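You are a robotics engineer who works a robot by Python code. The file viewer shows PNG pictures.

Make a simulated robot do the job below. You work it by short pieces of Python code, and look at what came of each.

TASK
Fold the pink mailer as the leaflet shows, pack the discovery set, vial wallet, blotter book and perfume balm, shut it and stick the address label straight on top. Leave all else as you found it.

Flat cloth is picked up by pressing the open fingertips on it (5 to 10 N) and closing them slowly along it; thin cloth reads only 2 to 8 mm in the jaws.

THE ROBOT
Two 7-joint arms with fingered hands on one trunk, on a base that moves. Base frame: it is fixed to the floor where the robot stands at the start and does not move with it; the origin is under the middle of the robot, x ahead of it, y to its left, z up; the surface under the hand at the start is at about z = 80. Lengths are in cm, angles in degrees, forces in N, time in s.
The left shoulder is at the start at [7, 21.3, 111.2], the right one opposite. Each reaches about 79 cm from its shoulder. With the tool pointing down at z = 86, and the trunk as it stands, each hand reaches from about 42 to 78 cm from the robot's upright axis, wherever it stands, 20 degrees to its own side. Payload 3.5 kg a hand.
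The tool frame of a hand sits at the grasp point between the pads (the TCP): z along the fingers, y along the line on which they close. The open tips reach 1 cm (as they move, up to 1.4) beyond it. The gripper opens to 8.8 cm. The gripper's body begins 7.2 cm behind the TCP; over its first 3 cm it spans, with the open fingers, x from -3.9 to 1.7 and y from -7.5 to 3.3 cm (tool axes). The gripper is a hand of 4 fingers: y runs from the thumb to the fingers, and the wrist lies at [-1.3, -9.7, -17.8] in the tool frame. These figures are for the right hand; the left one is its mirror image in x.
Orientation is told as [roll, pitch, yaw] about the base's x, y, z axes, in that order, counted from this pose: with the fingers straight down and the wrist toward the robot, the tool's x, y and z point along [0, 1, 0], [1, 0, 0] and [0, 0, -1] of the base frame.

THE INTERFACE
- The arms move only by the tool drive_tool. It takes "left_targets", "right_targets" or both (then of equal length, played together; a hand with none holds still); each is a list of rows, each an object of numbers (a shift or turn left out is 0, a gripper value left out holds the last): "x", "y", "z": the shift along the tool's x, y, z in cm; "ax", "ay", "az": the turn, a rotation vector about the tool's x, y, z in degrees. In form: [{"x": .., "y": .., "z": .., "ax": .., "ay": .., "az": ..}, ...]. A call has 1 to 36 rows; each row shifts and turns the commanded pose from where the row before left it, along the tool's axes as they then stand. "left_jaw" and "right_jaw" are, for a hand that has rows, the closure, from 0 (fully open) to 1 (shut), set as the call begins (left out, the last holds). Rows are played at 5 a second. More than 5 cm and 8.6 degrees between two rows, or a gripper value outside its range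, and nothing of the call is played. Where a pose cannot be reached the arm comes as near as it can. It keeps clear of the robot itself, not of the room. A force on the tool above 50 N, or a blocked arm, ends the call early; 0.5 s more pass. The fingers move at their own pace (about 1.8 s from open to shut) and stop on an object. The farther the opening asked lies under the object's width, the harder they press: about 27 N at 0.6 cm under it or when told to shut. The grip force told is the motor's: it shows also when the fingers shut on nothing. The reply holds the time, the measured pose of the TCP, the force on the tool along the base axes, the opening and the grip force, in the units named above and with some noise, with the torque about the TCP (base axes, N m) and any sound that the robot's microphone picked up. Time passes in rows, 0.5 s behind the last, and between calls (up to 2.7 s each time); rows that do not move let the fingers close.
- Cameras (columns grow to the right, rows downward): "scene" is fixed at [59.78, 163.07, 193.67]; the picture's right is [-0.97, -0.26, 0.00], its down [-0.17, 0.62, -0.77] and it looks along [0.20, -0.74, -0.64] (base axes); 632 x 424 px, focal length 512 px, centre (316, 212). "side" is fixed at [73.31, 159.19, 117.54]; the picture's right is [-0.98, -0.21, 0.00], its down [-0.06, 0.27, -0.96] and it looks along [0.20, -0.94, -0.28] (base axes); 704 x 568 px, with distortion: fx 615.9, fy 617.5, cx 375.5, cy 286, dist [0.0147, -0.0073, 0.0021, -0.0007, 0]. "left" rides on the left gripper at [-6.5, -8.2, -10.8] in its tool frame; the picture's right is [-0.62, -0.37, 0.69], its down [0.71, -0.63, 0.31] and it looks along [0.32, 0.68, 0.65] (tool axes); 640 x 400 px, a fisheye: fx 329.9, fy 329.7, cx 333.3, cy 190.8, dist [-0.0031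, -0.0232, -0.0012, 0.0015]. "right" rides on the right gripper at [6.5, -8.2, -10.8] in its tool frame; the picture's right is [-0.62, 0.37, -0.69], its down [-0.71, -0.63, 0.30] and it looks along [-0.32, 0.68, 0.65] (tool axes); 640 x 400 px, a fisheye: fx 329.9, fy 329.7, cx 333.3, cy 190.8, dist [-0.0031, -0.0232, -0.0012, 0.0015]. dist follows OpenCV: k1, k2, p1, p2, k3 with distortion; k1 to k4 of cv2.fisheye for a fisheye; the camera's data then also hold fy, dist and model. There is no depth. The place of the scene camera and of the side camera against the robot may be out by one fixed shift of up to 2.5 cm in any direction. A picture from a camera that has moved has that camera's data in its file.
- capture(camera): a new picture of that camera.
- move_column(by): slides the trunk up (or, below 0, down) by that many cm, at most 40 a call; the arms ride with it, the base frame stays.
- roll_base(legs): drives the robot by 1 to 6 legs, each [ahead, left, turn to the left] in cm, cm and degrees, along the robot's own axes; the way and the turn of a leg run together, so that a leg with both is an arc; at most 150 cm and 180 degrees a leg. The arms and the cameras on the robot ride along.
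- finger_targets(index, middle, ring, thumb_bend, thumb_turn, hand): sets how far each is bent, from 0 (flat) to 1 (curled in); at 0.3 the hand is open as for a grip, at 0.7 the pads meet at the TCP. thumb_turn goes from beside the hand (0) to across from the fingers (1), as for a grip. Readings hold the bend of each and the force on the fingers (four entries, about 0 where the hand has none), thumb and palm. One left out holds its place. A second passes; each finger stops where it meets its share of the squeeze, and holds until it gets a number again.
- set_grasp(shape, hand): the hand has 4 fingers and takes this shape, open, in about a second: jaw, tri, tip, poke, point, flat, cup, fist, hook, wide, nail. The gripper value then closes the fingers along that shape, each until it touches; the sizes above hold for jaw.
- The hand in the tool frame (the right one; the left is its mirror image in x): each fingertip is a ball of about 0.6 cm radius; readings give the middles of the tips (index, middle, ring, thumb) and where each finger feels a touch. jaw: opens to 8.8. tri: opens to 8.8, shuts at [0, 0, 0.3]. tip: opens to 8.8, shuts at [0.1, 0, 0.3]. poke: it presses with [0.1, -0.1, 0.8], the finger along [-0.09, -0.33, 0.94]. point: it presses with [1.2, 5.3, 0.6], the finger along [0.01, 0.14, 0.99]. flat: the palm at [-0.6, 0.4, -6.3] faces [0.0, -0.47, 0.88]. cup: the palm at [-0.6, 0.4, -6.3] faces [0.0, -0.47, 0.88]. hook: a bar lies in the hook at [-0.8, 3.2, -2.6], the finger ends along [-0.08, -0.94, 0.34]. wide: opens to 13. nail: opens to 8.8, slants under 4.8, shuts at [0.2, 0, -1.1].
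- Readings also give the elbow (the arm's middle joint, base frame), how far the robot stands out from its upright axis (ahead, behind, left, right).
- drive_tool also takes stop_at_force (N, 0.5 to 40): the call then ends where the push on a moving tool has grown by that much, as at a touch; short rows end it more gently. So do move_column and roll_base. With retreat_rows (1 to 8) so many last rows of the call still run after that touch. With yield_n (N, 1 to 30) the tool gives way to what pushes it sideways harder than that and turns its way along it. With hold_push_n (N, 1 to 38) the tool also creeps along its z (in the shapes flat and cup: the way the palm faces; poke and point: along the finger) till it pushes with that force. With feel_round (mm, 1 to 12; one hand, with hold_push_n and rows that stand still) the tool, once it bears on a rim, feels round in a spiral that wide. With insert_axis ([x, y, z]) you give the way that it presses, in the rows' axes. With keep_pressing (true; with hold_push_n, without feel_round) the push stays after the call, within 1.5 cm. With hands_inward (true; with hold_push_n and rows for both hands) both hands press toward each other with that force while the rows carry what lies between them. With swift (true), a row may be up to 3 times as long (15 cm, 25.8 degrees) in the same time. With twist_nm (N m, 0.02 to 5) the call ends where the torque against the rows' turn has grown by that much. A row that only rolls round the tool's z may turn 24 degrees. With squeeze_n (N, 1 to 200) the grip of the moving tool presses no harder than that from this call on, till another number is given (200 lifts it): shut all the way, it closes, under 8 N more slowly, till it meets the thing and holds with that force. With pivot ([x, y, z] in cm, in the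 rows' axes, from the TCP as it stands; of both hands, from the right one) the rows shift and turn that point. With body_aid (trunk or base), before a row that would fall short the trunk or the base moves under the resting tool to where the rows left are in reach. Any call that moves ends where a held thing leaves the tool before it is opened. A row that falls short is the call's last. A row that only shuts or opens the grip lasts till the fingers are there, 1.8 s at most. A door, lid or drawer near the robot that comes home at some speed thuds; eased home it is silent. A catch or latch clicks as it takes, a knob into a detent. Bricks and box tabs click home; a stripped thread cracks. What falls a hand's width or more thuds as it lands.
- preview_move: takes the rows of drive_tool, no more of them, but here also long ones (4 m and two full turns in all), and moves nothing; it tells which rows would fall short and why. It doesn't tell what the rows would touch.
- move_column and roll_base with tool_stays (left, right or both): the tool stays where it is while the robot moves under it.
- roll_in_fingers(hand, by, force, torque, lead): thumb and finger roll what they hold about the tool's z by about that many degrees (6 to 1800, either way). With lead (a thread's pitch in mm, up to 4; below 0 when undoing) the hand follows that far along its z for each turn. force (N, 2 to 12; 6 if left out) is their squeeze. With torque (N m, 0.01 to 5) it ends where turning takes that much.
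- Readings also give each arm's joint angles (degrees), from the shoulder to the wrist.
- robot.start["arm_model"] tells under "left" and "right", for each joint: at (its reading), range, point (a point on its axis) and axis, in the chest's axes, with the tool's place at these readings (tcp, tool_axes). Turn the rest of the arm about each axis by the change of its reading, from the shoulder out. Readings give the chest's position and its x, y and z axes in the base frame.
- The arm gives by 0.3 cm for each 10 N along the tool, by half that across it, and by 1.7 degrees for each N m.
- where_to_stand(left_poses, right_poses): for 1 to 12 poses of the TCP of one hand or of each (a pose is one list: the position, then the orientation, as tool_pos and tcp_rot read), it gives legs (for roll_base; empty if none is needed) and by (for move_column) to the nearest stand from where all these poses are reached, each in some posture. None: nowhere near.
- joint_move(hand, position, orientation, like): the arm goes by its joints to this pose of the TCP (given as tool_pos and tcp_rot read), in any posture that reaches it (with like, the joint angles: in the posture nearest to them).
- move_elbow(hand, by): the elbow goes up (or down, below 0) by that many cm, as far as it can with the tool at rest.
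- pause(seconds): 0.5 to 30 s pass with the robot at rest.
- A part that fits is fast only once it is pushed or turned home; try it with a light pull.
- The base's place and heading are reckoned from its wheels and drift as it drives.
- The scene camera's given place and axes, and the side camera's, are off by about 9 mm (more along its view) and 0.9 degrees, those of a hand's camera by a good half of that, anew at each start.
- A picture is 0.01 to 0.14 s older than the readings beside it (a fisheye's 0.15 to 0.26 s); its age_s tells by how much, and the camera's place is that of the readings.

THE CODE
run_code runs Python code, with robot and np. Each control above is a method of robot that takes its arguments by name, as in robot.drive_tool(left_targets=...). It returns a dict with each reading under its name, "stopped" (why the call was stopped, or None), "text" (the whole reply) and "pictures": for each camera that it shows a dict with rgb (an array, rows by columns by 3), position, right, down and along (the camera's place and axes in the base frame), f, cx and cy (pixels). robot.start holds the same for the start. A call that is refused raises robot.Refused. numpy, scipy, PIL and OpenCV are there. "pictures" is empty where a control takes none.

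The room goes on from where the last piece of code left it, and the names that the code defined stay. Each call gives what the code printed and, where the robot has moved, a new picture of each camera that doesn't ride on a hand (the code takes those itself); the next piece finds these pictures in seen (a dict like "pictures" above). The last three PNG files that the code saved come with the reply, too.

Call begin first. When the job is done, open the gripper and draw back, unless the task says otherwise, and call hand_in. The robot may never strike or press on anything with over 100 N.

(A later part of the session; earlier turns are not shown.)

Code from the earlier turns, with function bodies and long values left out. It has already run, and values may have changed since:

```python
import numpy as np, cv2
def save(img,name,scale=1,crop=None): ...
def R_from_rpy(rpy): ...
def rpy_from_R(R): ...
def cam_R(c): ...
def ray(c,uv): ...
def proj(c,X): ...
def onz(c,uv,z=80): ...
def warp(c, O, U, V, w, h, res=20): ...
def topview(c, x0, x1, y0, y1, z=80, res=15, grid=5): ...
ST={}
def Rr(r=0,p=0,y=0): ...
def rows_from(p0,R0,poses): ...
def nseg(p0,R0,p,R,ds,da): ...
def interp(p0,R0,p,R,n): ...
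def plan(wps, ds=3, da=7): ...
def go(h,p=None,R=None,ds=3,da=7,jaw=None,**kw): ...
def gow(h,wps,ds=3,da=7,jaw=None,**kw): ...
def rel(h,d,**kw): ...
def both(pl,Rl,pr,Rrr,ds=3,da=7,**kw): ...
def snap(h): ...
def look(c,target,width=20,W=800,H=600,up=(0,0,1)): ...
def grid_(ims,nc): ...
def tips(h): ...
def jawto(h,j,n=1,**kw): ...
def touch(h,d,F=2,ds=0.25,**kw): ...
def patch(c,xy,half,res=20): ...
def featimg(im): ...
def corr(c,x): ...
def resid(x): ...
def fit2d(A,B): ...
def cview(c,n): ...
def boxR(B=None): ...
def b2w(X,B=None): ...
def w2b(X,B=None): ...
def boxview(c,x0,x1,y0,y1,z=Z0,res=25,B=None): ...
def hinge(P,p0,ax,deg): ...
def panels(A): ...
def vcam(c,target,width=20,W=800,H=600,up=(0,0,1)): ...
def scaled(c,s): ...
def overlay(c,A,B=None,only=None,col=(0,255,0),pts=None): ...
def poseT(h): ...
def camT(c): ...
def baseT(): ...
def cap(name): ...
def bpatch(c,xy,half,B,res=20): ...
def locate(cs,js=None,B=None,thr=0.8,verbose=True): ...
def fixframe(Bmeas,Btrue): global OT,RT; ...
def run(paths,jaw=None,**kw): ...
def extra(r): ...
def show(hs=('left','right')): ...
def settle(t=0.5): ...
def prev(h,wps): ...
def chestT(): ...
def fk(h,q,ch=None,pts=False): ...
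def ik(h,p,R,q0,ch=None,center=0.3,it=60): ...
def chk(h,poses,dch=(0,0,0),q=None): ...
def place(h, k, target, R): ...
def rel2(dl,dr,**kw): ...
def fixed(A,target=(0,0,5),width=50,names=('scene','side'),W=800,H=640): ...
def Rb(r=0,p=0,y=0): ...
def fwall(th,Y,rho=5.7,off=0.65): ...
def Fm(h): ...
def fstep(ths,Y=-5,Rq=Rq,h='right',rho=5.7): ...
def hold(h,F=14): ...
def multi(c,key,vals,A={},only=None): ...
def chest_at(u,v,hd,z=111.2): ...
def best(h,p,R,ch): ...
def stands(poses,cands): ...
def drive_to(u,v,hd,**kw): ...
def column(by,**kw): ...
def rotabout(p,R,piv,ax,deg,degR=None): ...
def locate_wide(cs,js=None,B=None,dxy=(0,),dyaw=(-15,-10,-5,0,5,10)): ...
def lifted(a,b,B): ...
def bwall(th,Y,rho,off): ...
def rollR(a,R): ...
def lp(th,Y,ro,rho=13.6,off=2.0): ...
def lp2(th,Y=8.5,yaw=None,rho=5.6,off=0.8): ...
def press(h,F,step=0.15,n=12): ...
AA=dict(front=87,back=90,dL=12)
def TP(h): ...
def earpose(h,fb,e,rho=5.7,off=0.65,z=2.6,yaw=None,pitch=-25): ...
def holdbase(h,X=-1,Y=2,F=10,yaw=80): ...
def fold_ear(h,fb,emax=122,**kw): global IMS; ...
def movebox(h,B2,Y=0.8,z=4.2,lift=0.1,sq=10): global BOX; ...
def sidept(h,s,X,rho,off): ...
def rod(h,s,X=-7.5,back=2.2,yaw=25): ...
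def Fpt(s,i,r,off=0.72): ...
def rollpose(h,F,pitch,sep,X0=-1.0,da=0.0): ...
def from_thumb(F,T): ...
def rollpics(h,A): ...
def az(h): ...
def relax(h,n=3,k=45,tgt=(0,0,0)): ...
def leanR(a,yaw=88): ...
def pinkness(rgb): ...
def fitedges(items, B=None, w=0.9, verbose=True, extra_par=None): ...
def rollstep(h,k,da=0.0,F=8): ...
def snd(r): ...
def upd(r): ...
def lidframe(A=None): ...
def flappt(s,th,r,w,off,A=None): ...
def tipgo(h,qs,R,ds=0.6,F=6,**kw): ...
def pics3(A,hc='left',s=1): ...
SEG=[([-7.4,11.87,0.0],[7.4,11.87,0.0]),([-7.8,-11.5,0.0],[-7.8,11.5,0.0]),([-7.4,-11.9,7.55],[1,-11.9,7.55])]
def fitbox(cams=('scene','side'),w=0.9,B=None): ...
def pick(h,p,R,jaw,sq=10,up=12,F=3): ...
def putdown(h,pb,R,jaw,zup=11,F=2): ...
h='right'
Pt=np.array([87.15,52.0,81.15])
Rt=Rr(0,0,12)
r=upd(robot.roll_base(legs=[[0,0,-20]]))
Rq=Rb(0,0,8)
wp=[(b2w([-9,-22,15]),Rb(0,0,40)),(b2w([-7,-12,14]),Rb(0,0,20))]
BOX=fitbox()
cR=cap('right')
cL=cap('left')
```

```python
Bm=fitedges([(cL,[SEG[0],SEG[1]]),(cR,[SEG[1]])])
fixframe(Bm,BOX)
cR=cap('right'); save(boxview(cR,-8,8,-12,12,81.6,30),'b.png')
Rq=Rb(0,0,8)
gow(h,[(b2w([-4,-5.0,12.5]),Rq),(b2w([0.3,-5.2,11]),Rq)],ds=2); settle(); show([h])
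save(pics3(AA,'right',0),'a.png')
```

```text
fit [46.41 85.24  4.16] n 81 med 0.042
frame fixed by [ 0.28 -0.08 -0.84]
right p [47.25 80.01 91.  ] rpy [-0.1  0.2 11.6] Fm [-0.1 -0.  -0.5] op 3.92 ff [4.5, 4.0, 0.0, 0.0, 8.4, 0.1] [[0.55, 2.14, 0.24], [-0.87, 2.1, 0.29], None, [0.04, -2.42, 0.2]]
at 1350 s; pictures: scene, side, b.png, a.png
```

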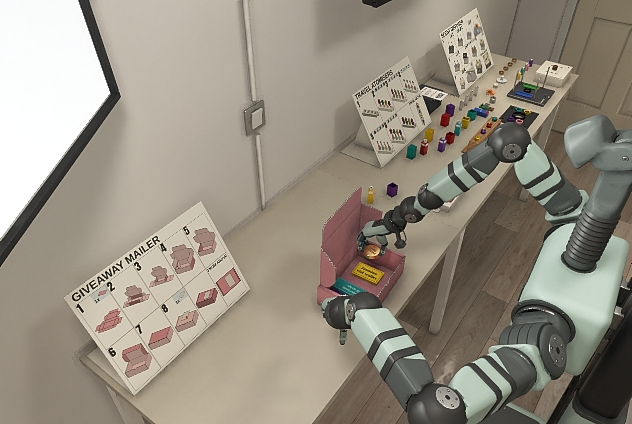

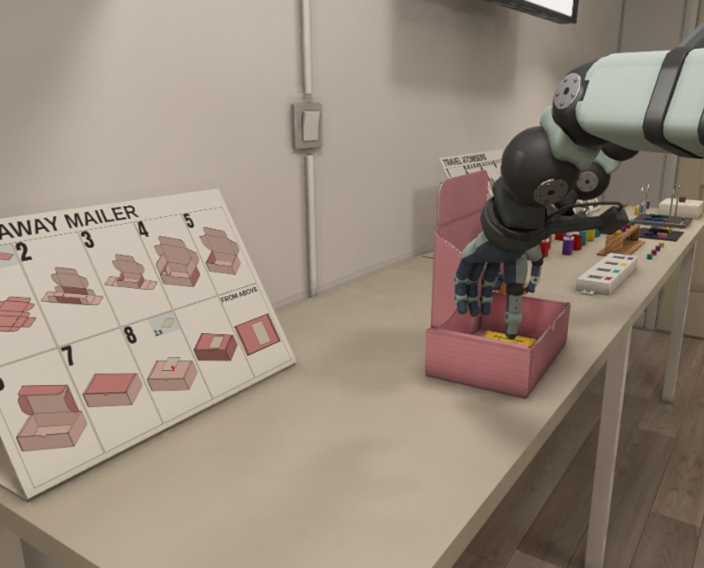

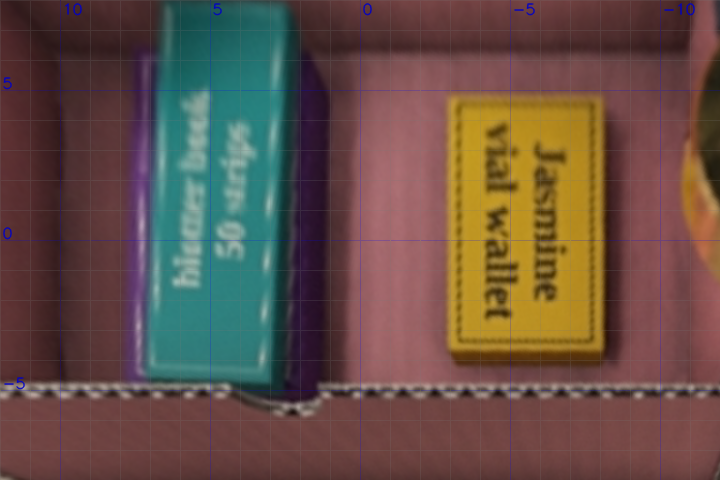

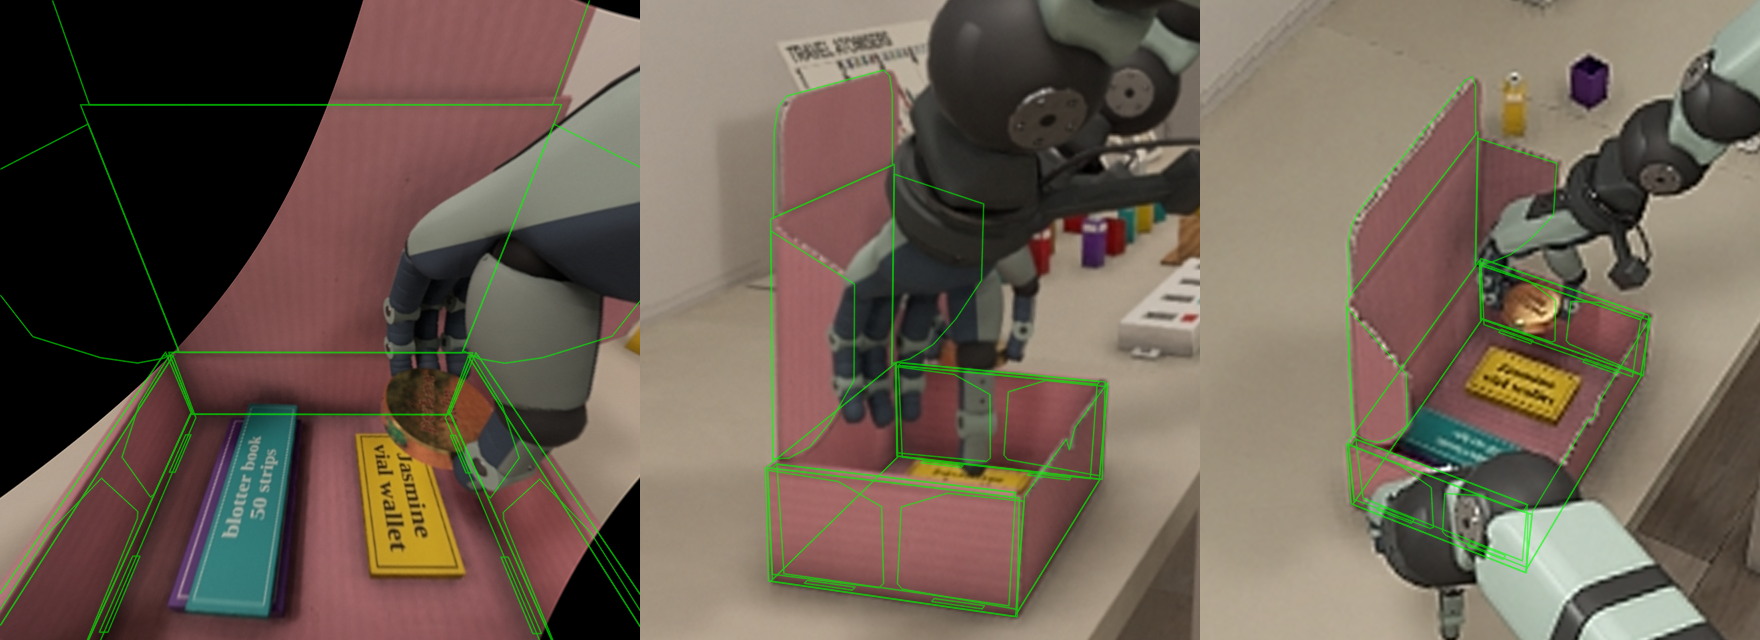

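```python
gow(h,[(b2w([0.7,-5.25,10]),Rq)])
putdown(h,[0.7,-5.25,2.7],Rq,0.33,F=1.5)
gow(h,[(b2w([-6,-8,15]),Rb(0,0,15))],ds=2); jawto(h,0.3,1,squeeze_n=200); jawto('left',0.3,1,squeeze_n=200); settle()
BOX=fitbox()
save(pics3(AA,'right',0),'a.png')
```

```text
>> stopped in row 9 (right hand): the force on the tool changed by as much as was asked; the commanded pose now lies on the row's line, as far along as the tool got
right p [47.68 79.98 82.42] rpy [-0.1  0.1 11.2] Fm [-0.  -0.7 -0.1] op 3.95 ff [4.6, 4.7, 0.0, 0.0, 8.7, 0.0] [[0.46, 2.23, 0.32], [-0.81, 2.14, 0.29], None, [0.02, -2.44, 0.17]]
right p [47.69 80.02 82.37] rpy [-0.1  0.  11.2] Fm [0.3 0.  0.1] op 5.9 ff [0.0, 0.3, 0.1, 0.0, 0.1, 0.1] 
fit [46.68 85.27  3.3 ] n 94 med 0.059
at 1367 s; pictures: scene, side, a.png
```

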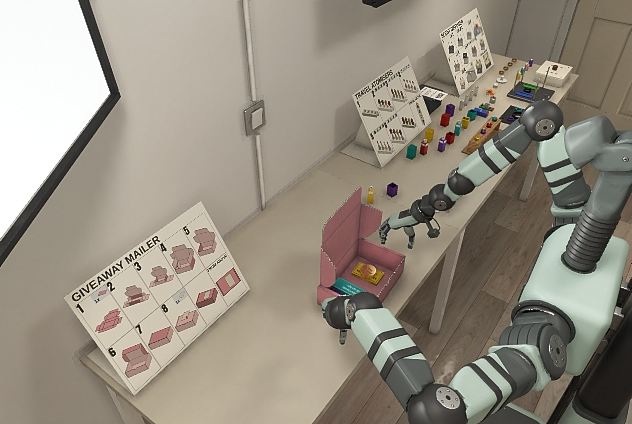

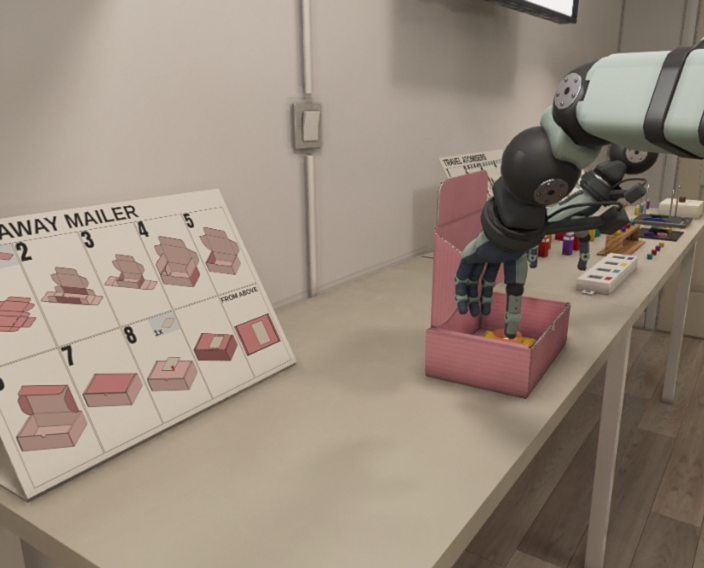

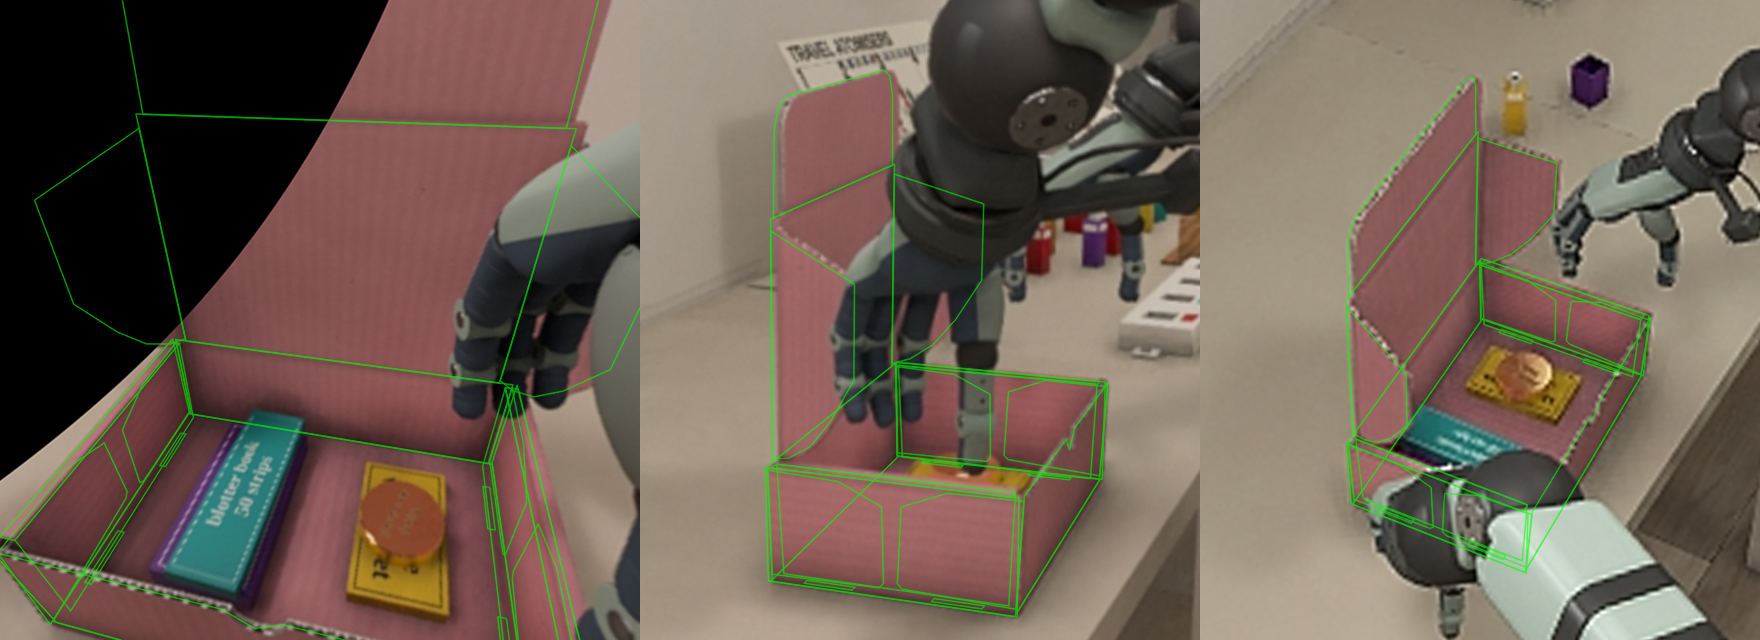

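```python
def tuckpose(th,beta,pitch,rho=5.3,Y=0.0,back=0.0):
    H=np.array([7.75,Y,7.45]); b=np.radians(beta); t=np.radians(beta+th)
    P=H+14.85*np.array([-np.sin(b),0,np.cos(b)])+(rho+back)*np.array([-np.sin(t),0,np.cos(t)])
    R=Rb(0,pitch,0); return b2w(P)-R@np.array([0,0,0.3]),R
TK=[(0,1,-8),(8,3,-20),(18,3,-30),(30,2,-40),(45,1,-52),(60,0,-64),(75,-1,-75),(88,-2,-83),(100,-3,-89)]
poses=[tuckpose(*t) for t in TK]
stands([('right',)+poses[i] for i in (0,3,5,8)]+[('right',)+tuckpose(0,1,-8,back=5),('right',)+tuckpose(70,0,-70,back=6)],[(u,v,3,z) for u in (-8,-14,-18) for v in (84,95) for z in (110,102)])
q=chk('right',[tuckpose(0,1,-8,back=5)]+poses)
```

```text
(-8, 84, 3, 110)  r:21 r:23 r:20 r: 1 r:19 r: 4
(-8, 84, 3, 102)  r:17 r:22 r:24 r: 2 r:11 r:12
(-8, 95, 3, 110)  r:29 r:24 r:19 r: 7 r:25 r: 5
(-8, 95, 3, 102)  r:23 r:19 r:18 r: 2 r:21 r: 4
(-14, 84, 3, 110)  r:15 r:29 r:31 r:10 r: 9 r:15
(-14, 84, 3, 102)  r: 6 r:27 r:37 r:13 r: 4 r:23
(-14, 95, 3, 110)  r:32 r:35 r:31 r:12 r:29 r:18
(-14, 95, 3, 102)  r:26 r:26 r:31 r:13 r:19 r:18
(-18, 84, 3, 110)  r: 5 r:38 r:37 r:13 r: 5 r:23
(-18, 84, 3, 102)  r:X1 r:27 r:45 r:18 r:X3 r:30
(-18, 95, 3, 110)  r:25 r:43 r:43 r:13 r:20 r:26
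(-18, 95, 3, 102)  r:17 r:34 r:40 r:15 r: 9 r:27
r [ 53.9  85.7 112.9] [ 0. -8.  3.] q [145. -10.  41.  67.  44. -27.  -6.] err 0.0 marg 13 elb [ 19.  68. 133.] wr [ 42.  84. 129.]
r [ 54.   85.7 107.9] [ 0. -8.  3.] q [139.  -6.  48.  72.  50. -15.  -7.] err 0.0 marg 17 elb [ 21.  67. 131.] wr [ 42.  84. 124.]
r [ 52.5  85.6 107.8] [  0. -20.   3.] q [140.  -1.  54.  88.  54.   6.  -0.] err 0.0 marg 22 elb [ 21.  65. 132.] wr [ 37.  83. 121.]
r [ 51.6  85.5 107.5] [  0. -30.   3.] q [139.  -1.  56.  98.  59.  22.   8.] err 0.0 marg 22 elb [ 21.  64. 132.] wr [ 34.  83. 118.]
r [ 50.9  85.5 107. ] [ -0. -40.   3.] q [138.  -4.  55. 104.  65.  36.  19.] err 0.0 marg 19 elb [ 21.  66. 131.] wr [ 32.  83. 114.]
r [ 50.1  85.5 106.2] [  0. -52.   3.] q [138. -17.  46. 108.  75.  45.  44.] err 0.0 marg 6 elb [ 20.  72. 130.] wr [ 30.  83. 109.]
r [ 49.6  85.4 105.1] [  0. -64.   3.] q [132. -22.  33. 106.  83.  47.  78.] err 9.1 marg 1 elb [ 22.  74. 126.] wr [ 33.  80. 105.]
r [ 49.3  85.4 103.8] [  0. -75.   3.] q [111. -22.  17. 105.  83.  16. 120.] err 37.2 marg 1 elb [ 26.  74. 117.] wr [32. 73. 94.]
r [ 49.4  85.4 102.7] [ -0. -83.   3.] q [ 97. -22.  14. 102.  83. -15. 124.] err 52.8 marg 1 elb [ 27.  74. 111.] wr [29. 72. 87.]
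r [ 49.6  85.4 101.6] [  0. -89.   3.] q [ 88. -22.   6.  99.  83. -26. 125.] err 59.4 marg 1 elb [ 27.  73. 106.] wr [28. 69. 83.]
at 1367 s; pictures: none, as the robot has not moved
```

```python
drive_to(-18,92,3); column(-4); 
upd(robot.set_grasp(shape='tri',hand='right')); jawto('right',0.5,1); print(ST['right_fingertips']); show()
pre=[(b2w([-12,0,30]),Rb(0,-15,0)),(b2w([-2,0,36]),Rb(0,-10,0)),tuckpose(0,1,-8,back=5.5)]
prev('right',pre+poses)
prev('right',pre+poses[:6])
```

```text
base [-17.94  92.09   3.55]
[[0.75, 2.84, 0.39], [-0.68, 2.75, 0.29], [-2.15, -0.59, -4.58], [-0.05, -2.85, 0.16]]
left p [ 27.31 121.96  92.  ] rpy [ -0.1  -0.1 -42.2] Fm [-0.1  0.2 -0. ] op 6.22 ff [0.0, 0.0, 0.0, 0.1, 0.0, 0.0] 
right p [30.58 87.87 90.93] rpy [ 0.1  0.2 18.2] Fm [-0.2 -0.  -0. ] op 4.34 ff [0.1, 0.0, 0.0, 0.1, 0.1, 0.1] 
PREV every row is in reach
PREV every row is in reach
at 1372 s; pictures: scene, side
```

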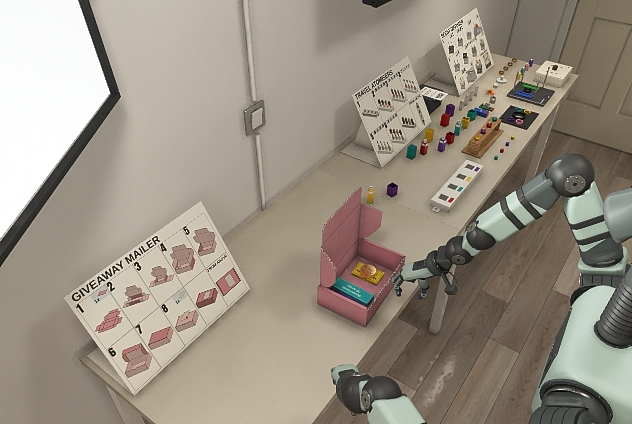

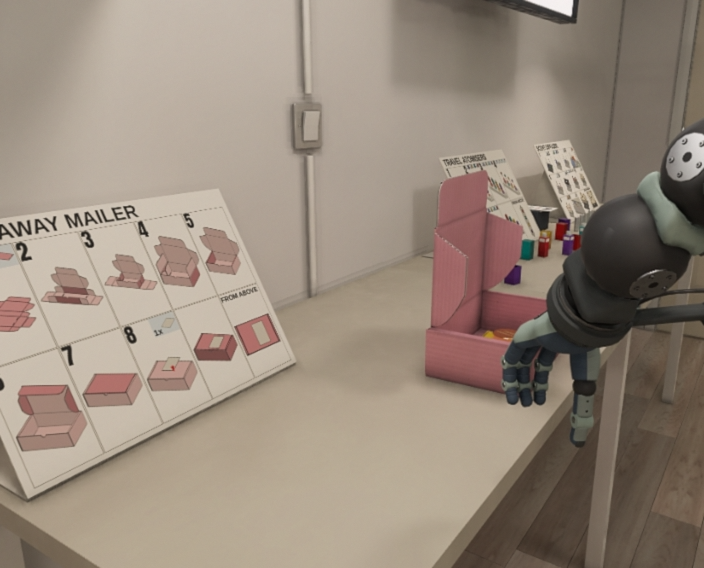

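```python
wl=[(b2w([-8,27,22]),Rb(0,-40,-60))]
if prev('left',wl): gow('left',wl)
gow('right',pre,ds=3); settle(); show()
def lidpics(A,w=30,ctr=(3,0,17)):
    cL=cap('left'); cS=cap('side'); cR=cap('right')
    return np.hstack([overlay(vcam(cL,b2w(ctr),w,600,720),A),overlay(vcam(cS,b2w(ctr),w,600,720),A),overlay(vcam(cR,b2w(ctr),w,600,720),A)])
save(lidpics(AA),'a.png')
```

```text
PREV every row is in reach
left p [ 36.88 111.89 102.02] rpy [ -0.2 -39.8 -56.6] Fm [ 0.1 -0.3 -0. ] op 6.23 ff [0.0, 0.1, 0.0, 0.0, 0.0, 0.0] 
right p [ 53.97  85.93 113.4 ] rpy [-0.2 -8.3  3.5] Fm [ 0.2 -0.1  0.2] op 4.35 ff [0.0, 0.1, 0.1, 0.1, 0.1, 0.0]
at 1378 s; pictures: scene, side, a.png
```

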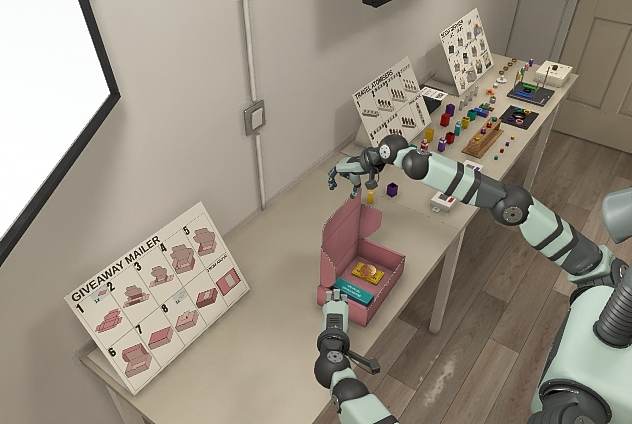

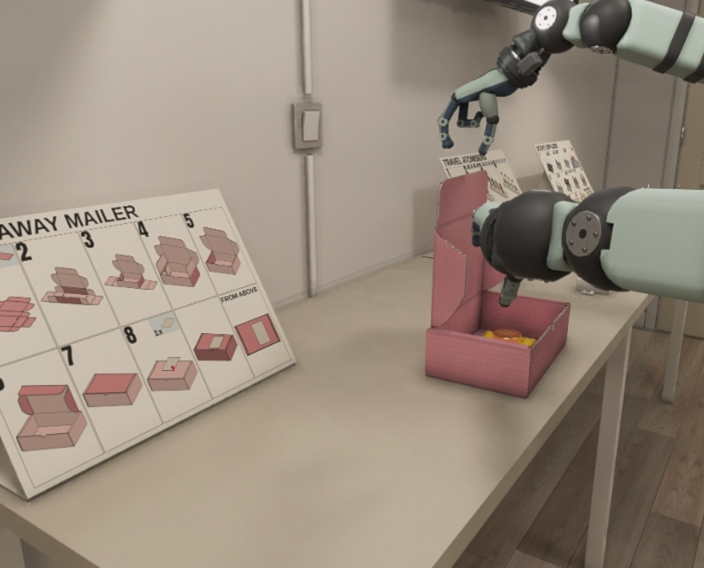

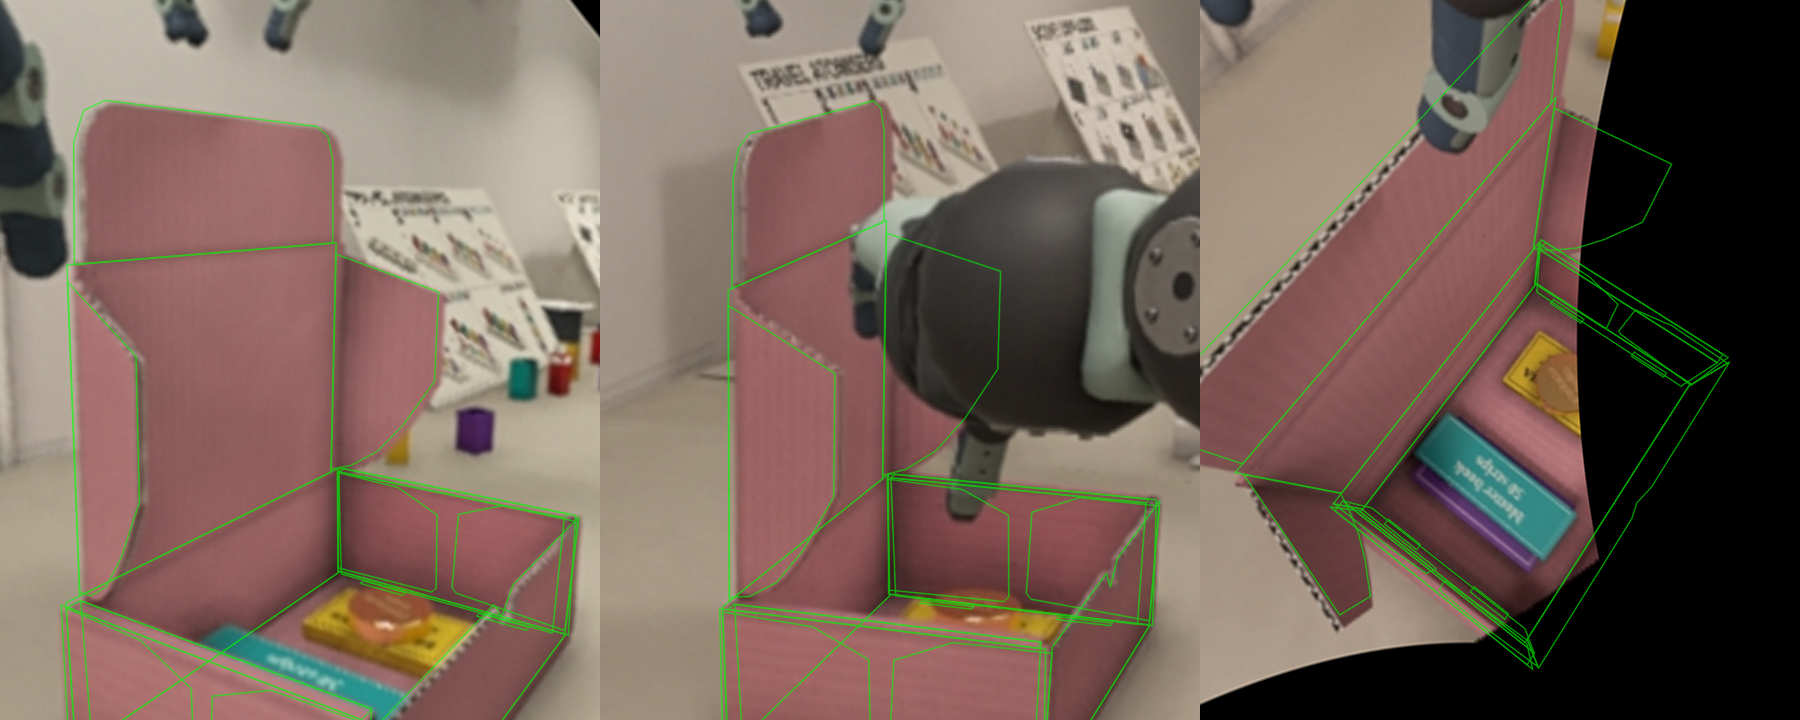

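```python
h='right'
gow(h,[tuckpose(0,2,-8)],ds=1,stop_at_force=3); jawto(h,1.0,1,squeeze_n=20); settle(); show([h])
def tk(i,F=14):
    r=gow(h,[tuckpose(*TK[i])],ds=0.4,da=2,stop_at_force=F); settle(); print(TK[i],end=' '); show([h]); return r
TK[1]=(6,4,-20); TK[2]=(17,4,-30); TK[3]=(30,3,-40)
tk(1); i1=lidpics({**AA,'tuck':6,'lid':5})
tk(2); tk(3); i2=lidpics({**AA,'tuck':30,'lid':4})
save(np.vstack([i1[:,:1200],i2[:,:1200]]),'a.png')
```

```text
right p [ 53.69  85.37 107.9 ] rpy [ 0.4 -7.9  3.5] Fm [0.3 0.2 0. ] op 0.01 ff [12.7, 9.3, 0.1, 0.0, 21.8, 0.1] [[0.81, 0.09, 0.36], [-1.1, -0.07, 0.25], None, [-0.01, -0.25, 0.33]]
(6, 4, -20) right p [ 52.13  85.79 107.79] rpy [ -0.2 -19.6   3.3] Fm [ 0.3 -0.2  0.3] op 0.01 ff [11.9, 8.5, 0.1, 0.0, 20.3, 0.0] [[0.67, 0.1, 0.27], [-0.85, 0.09, 0.17], None, [-0.1, -0.26, 0.29]]
(17, 4, -30) right p [ 51.35  85.51 107.55] rpy [  0.2 -30.2   3. ] Fm [-0.7  1.5  3.1] op 0.01 ff [14.1, 7.5, 0.0, 0.0, 21.4, 0.0] [[0.84, 0.09, 0.36], [-0.86, 0.18, 0.22], None, [0.03, -0.16, 0.24]]
(30, 3, -40) right p [ 50.48  85.51 107.31] rpy [  0.1 -40.2   3.3] Fm [-1.7  0.4  6.9] op 0.01 ff [14.5, 9.3, 0.1, 0.0, 23.0, 0.0] [[0.68, 0.28, 0.16], [-0.82, 0.19, 0.23], None, [-0.04, -0.09, 0.25]]
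at 1391 s; pictures: scene, side, a.png
```

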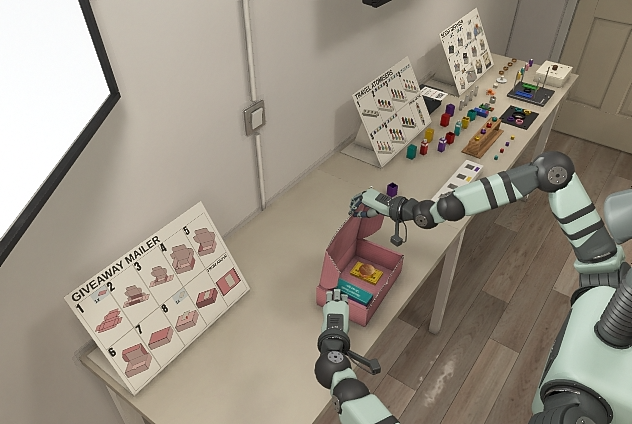

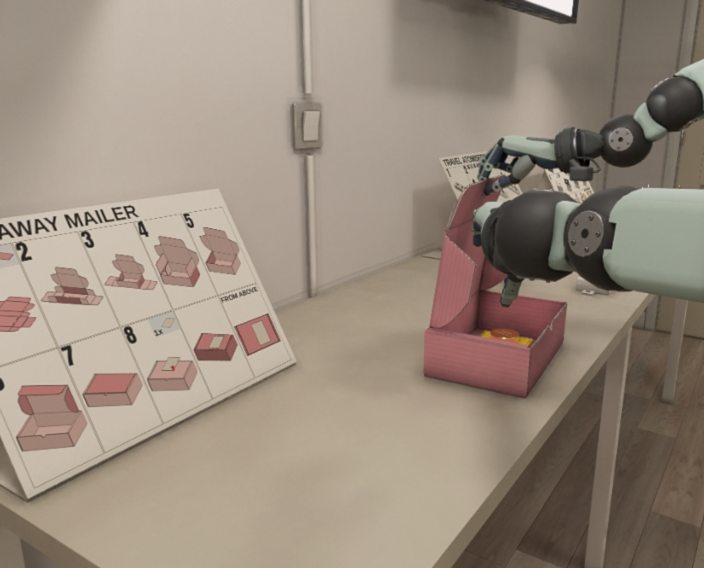

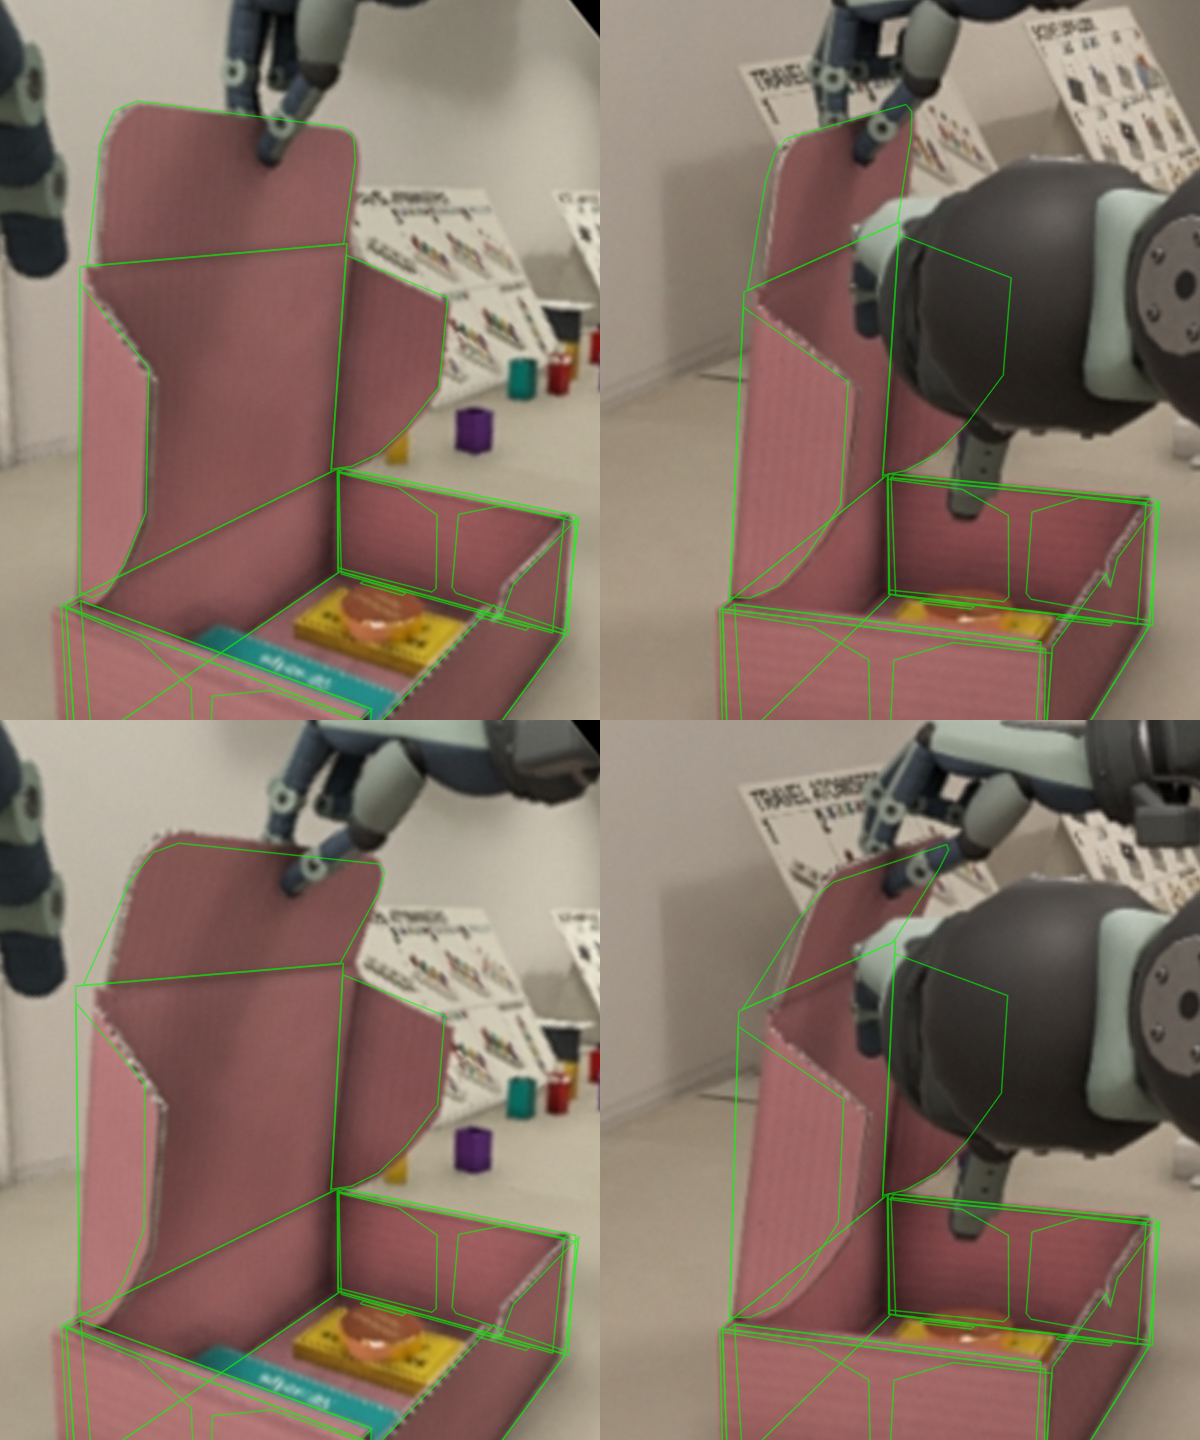

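```python
BOX=fitbox()
tk(4); tk(5)
save(lidpics({**AA,'tuck':58,'lid':3})[:,:1200],'a.png'); BOX=fitbox()
```

```text
fit [46.99 85.32  4.6 ] n 118 med 0.057
(45, 1, -52) right p [ 50.37  85.32 106.53] rpy [  0.  -52.8   4.7] Fm [-2.5 -2.5 11.4] op 0.01 ff [14.0, 10.9, 0.0, 0.0, 20.0, 0.0] [[0.81, 0.24, 0.36], [-0.43, 0.3, 0.14], None, [0.15, -0.16, 0.23]]
(60, 0, -64) right p [ 49.85  85.59 104.67] rpy [ -1.  -63.6   5.6] Fm [-1.4 -2.6  6.3] op 0.01 ff [13.2, 10.0, 0.0, 0.0, 18.2, 0.0] [[0.78, 0.1, 0.39], [-0.79, 0.06, 0.33], None, [0.0, -0.24, 0.2]]
fit [47.22 85.46  4.56] n 116 med 0.07
at 1396 s; pictures: scene, side, a.png
```

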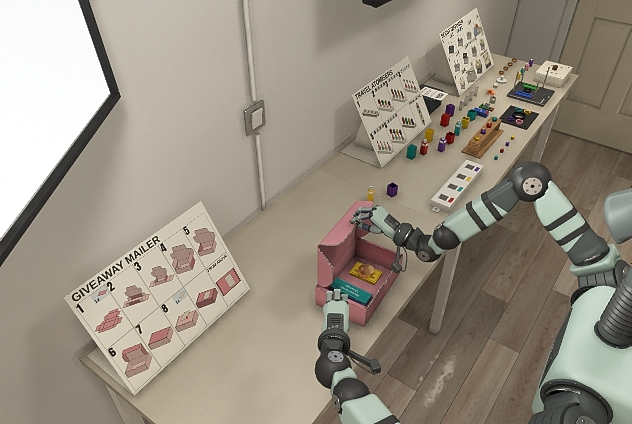

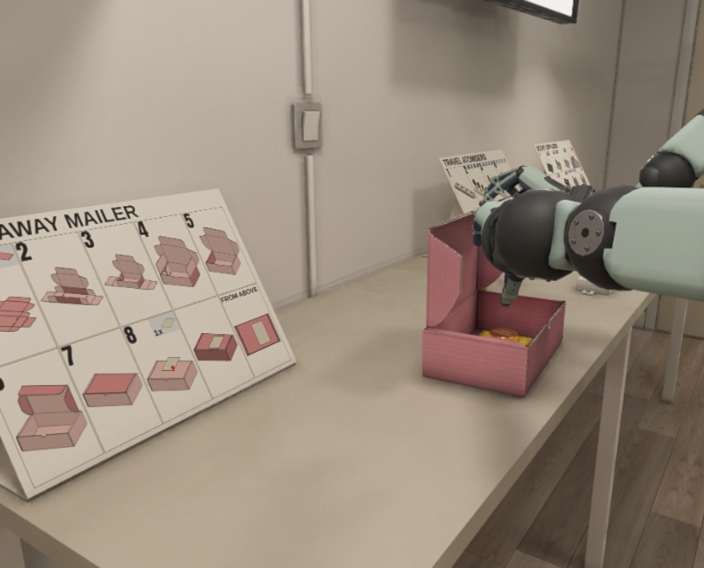

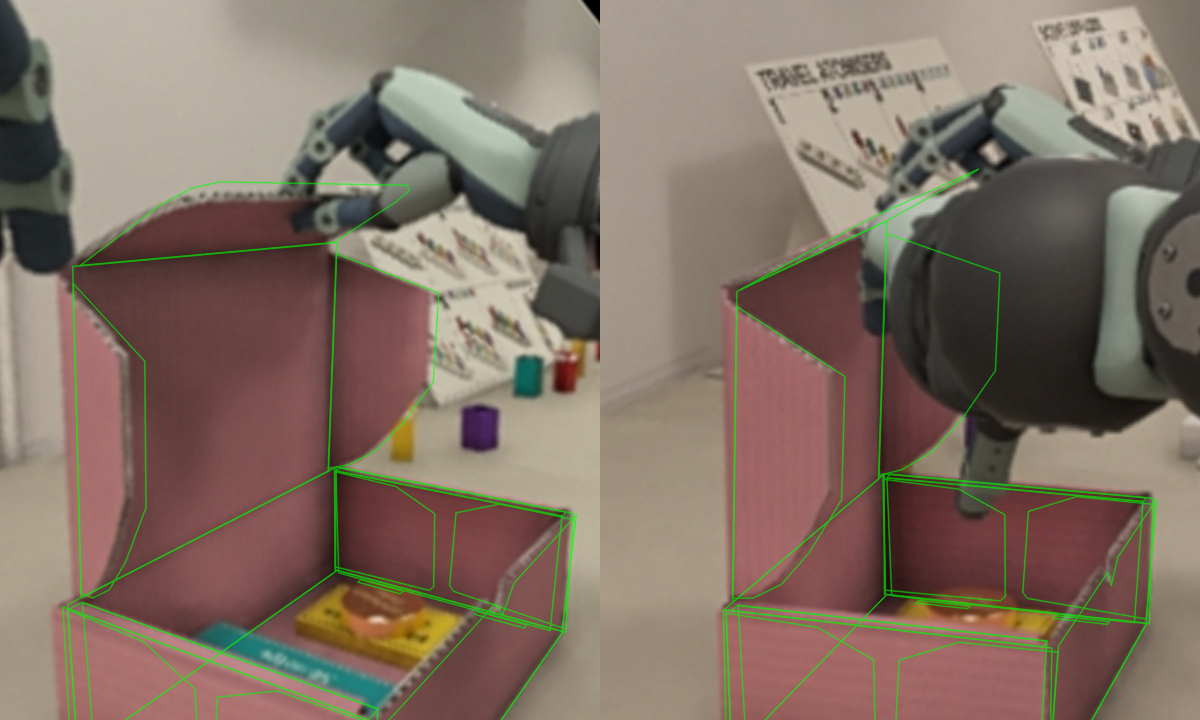

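```python
TK[6]=(75,1,-76); TK[7]=(88,1,-86)
tk(6); tk(7)
BOX=fitbox()
cL=cap('left'); cS=cap('side')
A={**AA,'lid':2}
save(np.hstack([multi(vcam(c,b2w([3,6,19]),22,800,700),'tuck',[80,90,100],A,only=['tuck','lid']) for c in (cL,cS)]),'a.png')
```

```text
(75, 1, -76) right p [ 49.24  85.67 103.49] rpy [  1.6 -75.7   3. ] Fm [-0.8 -2.   4.6] op 0.01 ff [12.3, 10.6, 0.0, 0.0, 18.7, 0.1] [[0.73, 0.1, 0.38], [-0.52, 0.14, 0.35], None, [0.12, -0.19, 0.19]]
(88, 1, -86) right p [ 49.17  85.62 102.38] rpy [ -3.6 -86.1   8.5] Fm [-1.  -1.3  4.6] op 0.01 ff [11.8, 11.0, 0.0, 0.1, 18.0, 0.0] [[0.62, 0.16, 0.41], [-0.51, 0.13, 0.41], None, [0.09, -0.2, 0.22]]
fit [47.29 85.58  4.33] n 101 med 0.046
at 1400 s; pictures: scene, side, a.png
```

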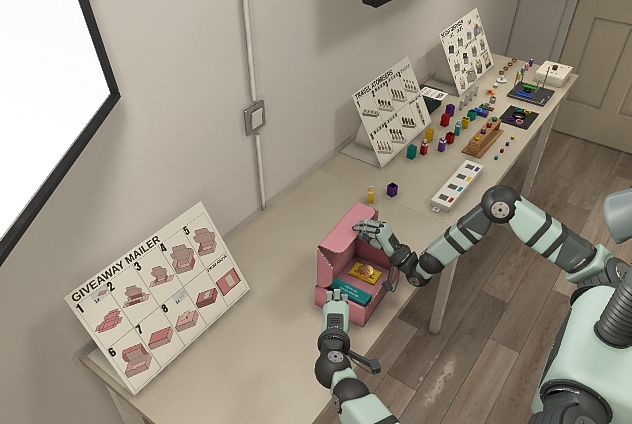

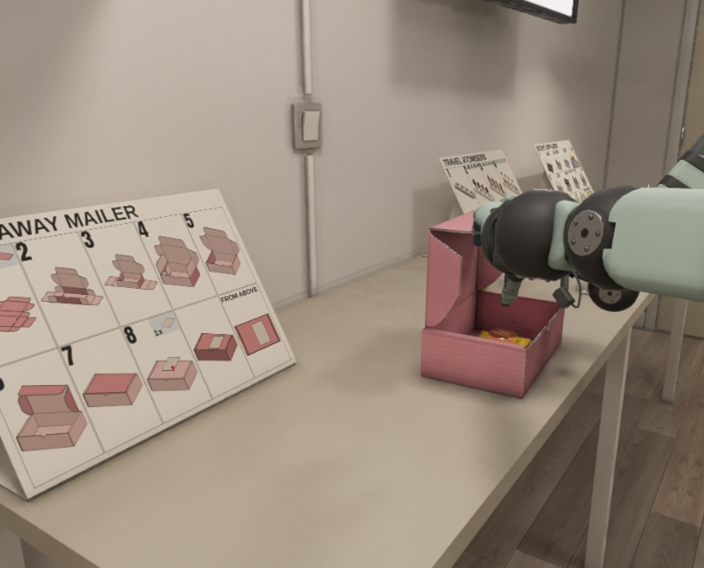

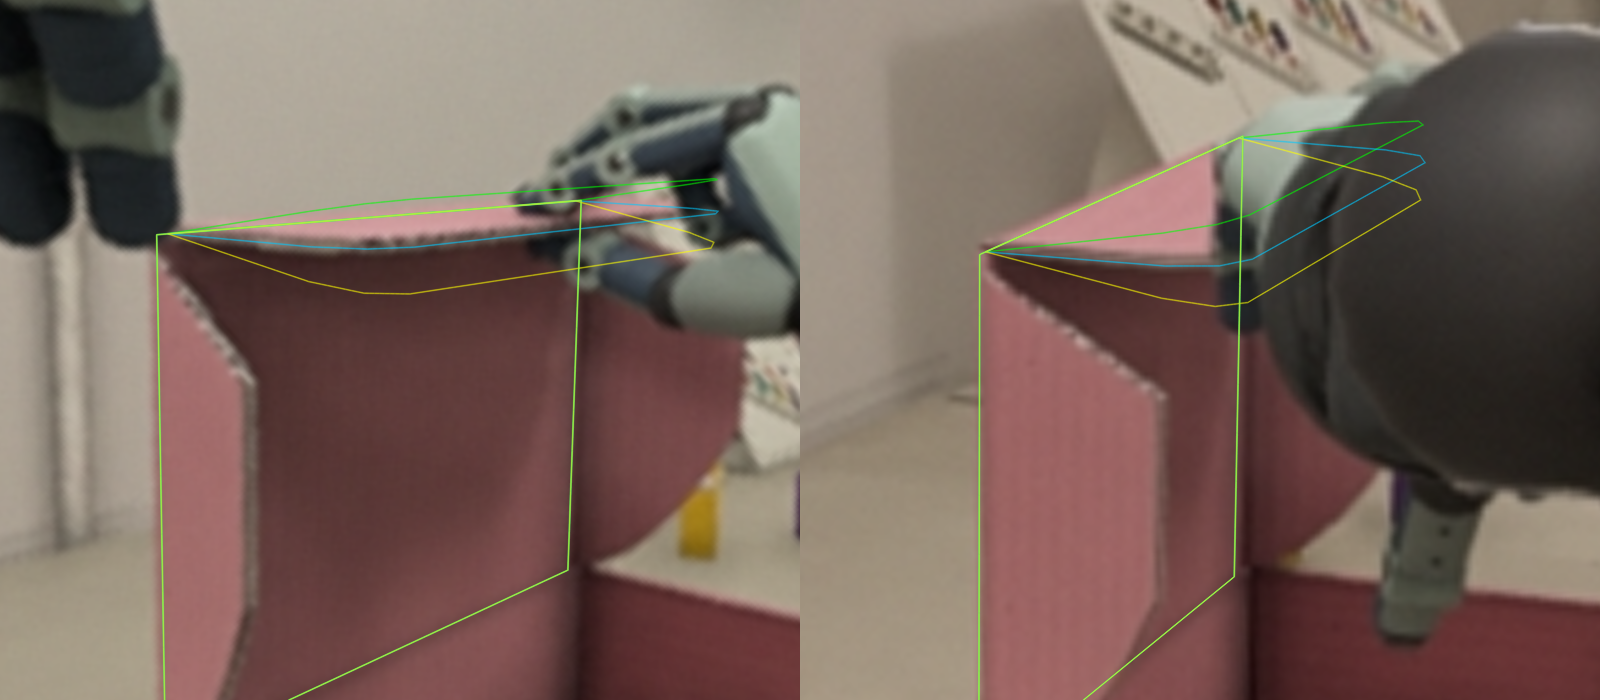

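```python
TK[8]=(98,0,-90); tk(8)
i1=multi(vcam(cap('left'),b2w([3,6,19]),22,700,600),'tuck',[90,100,110],{**AA,'lid':1},only=['tuck','lid'])
gow(h,[tuckpose(88,1,-84),tuckpose(76,1,-75),tuckpose(66,1,-66)],ds=0.5,da=3); settle(); show([h])
jawto(h,0.62,2,squeeze_n=200); settle(); show([h])
gow(h,[tuckpose(66,1,-66,back=7)],ds=1.2); settle()
BOX=fitbox()
i2=multi(vcam(cap('left'),b2w([3,6,19]),22,700,600),'tuck',[60,70,80],{**AA,'lid':1},only=['tuck','lid'])
save(np.hstack([i1,i2]),'a.png')
```

```text
(98, 0, -90) right p [ 49.52  85.7  101.56] rpy [ 153.1  -89.8 -148.7] Fm [-0.9 -1.3  4.5] op 0.01 ff [12.1, 11.9, 0.0, 0.1, 18.2, 0.0] [[0.64, 0.14, 0.31], [-0.37, 0.11, 0.48], None, [-0.03, -0.31, 0.19]]
right p [ 49.73  85.76 104.14] rpy [ -0.6 -65.6   4.7] Fm [-0.2  0.4  1.5] op 0.01 ff [12.6, 7.5, 0.0, 0.1, 18.6, 0.0] [[0.74, 0.13, 0.39], [-0.94, 0.09, 0.34], None, [-0.13, -0.2, 0.26]]
right p [ 49.76  85.77 104.17] rpy [ -0.5 -65.5   4.6] Fm [ 0.3  0.2 -0.2] op 3.34 ff [0.1, 0.0, 0.0, 0.0, 0.0, 0.0] 
fit [47.53 85.81  4.6 ] n 116 med 0.057
at 1410 s; pictures: scene, side, a.png
```

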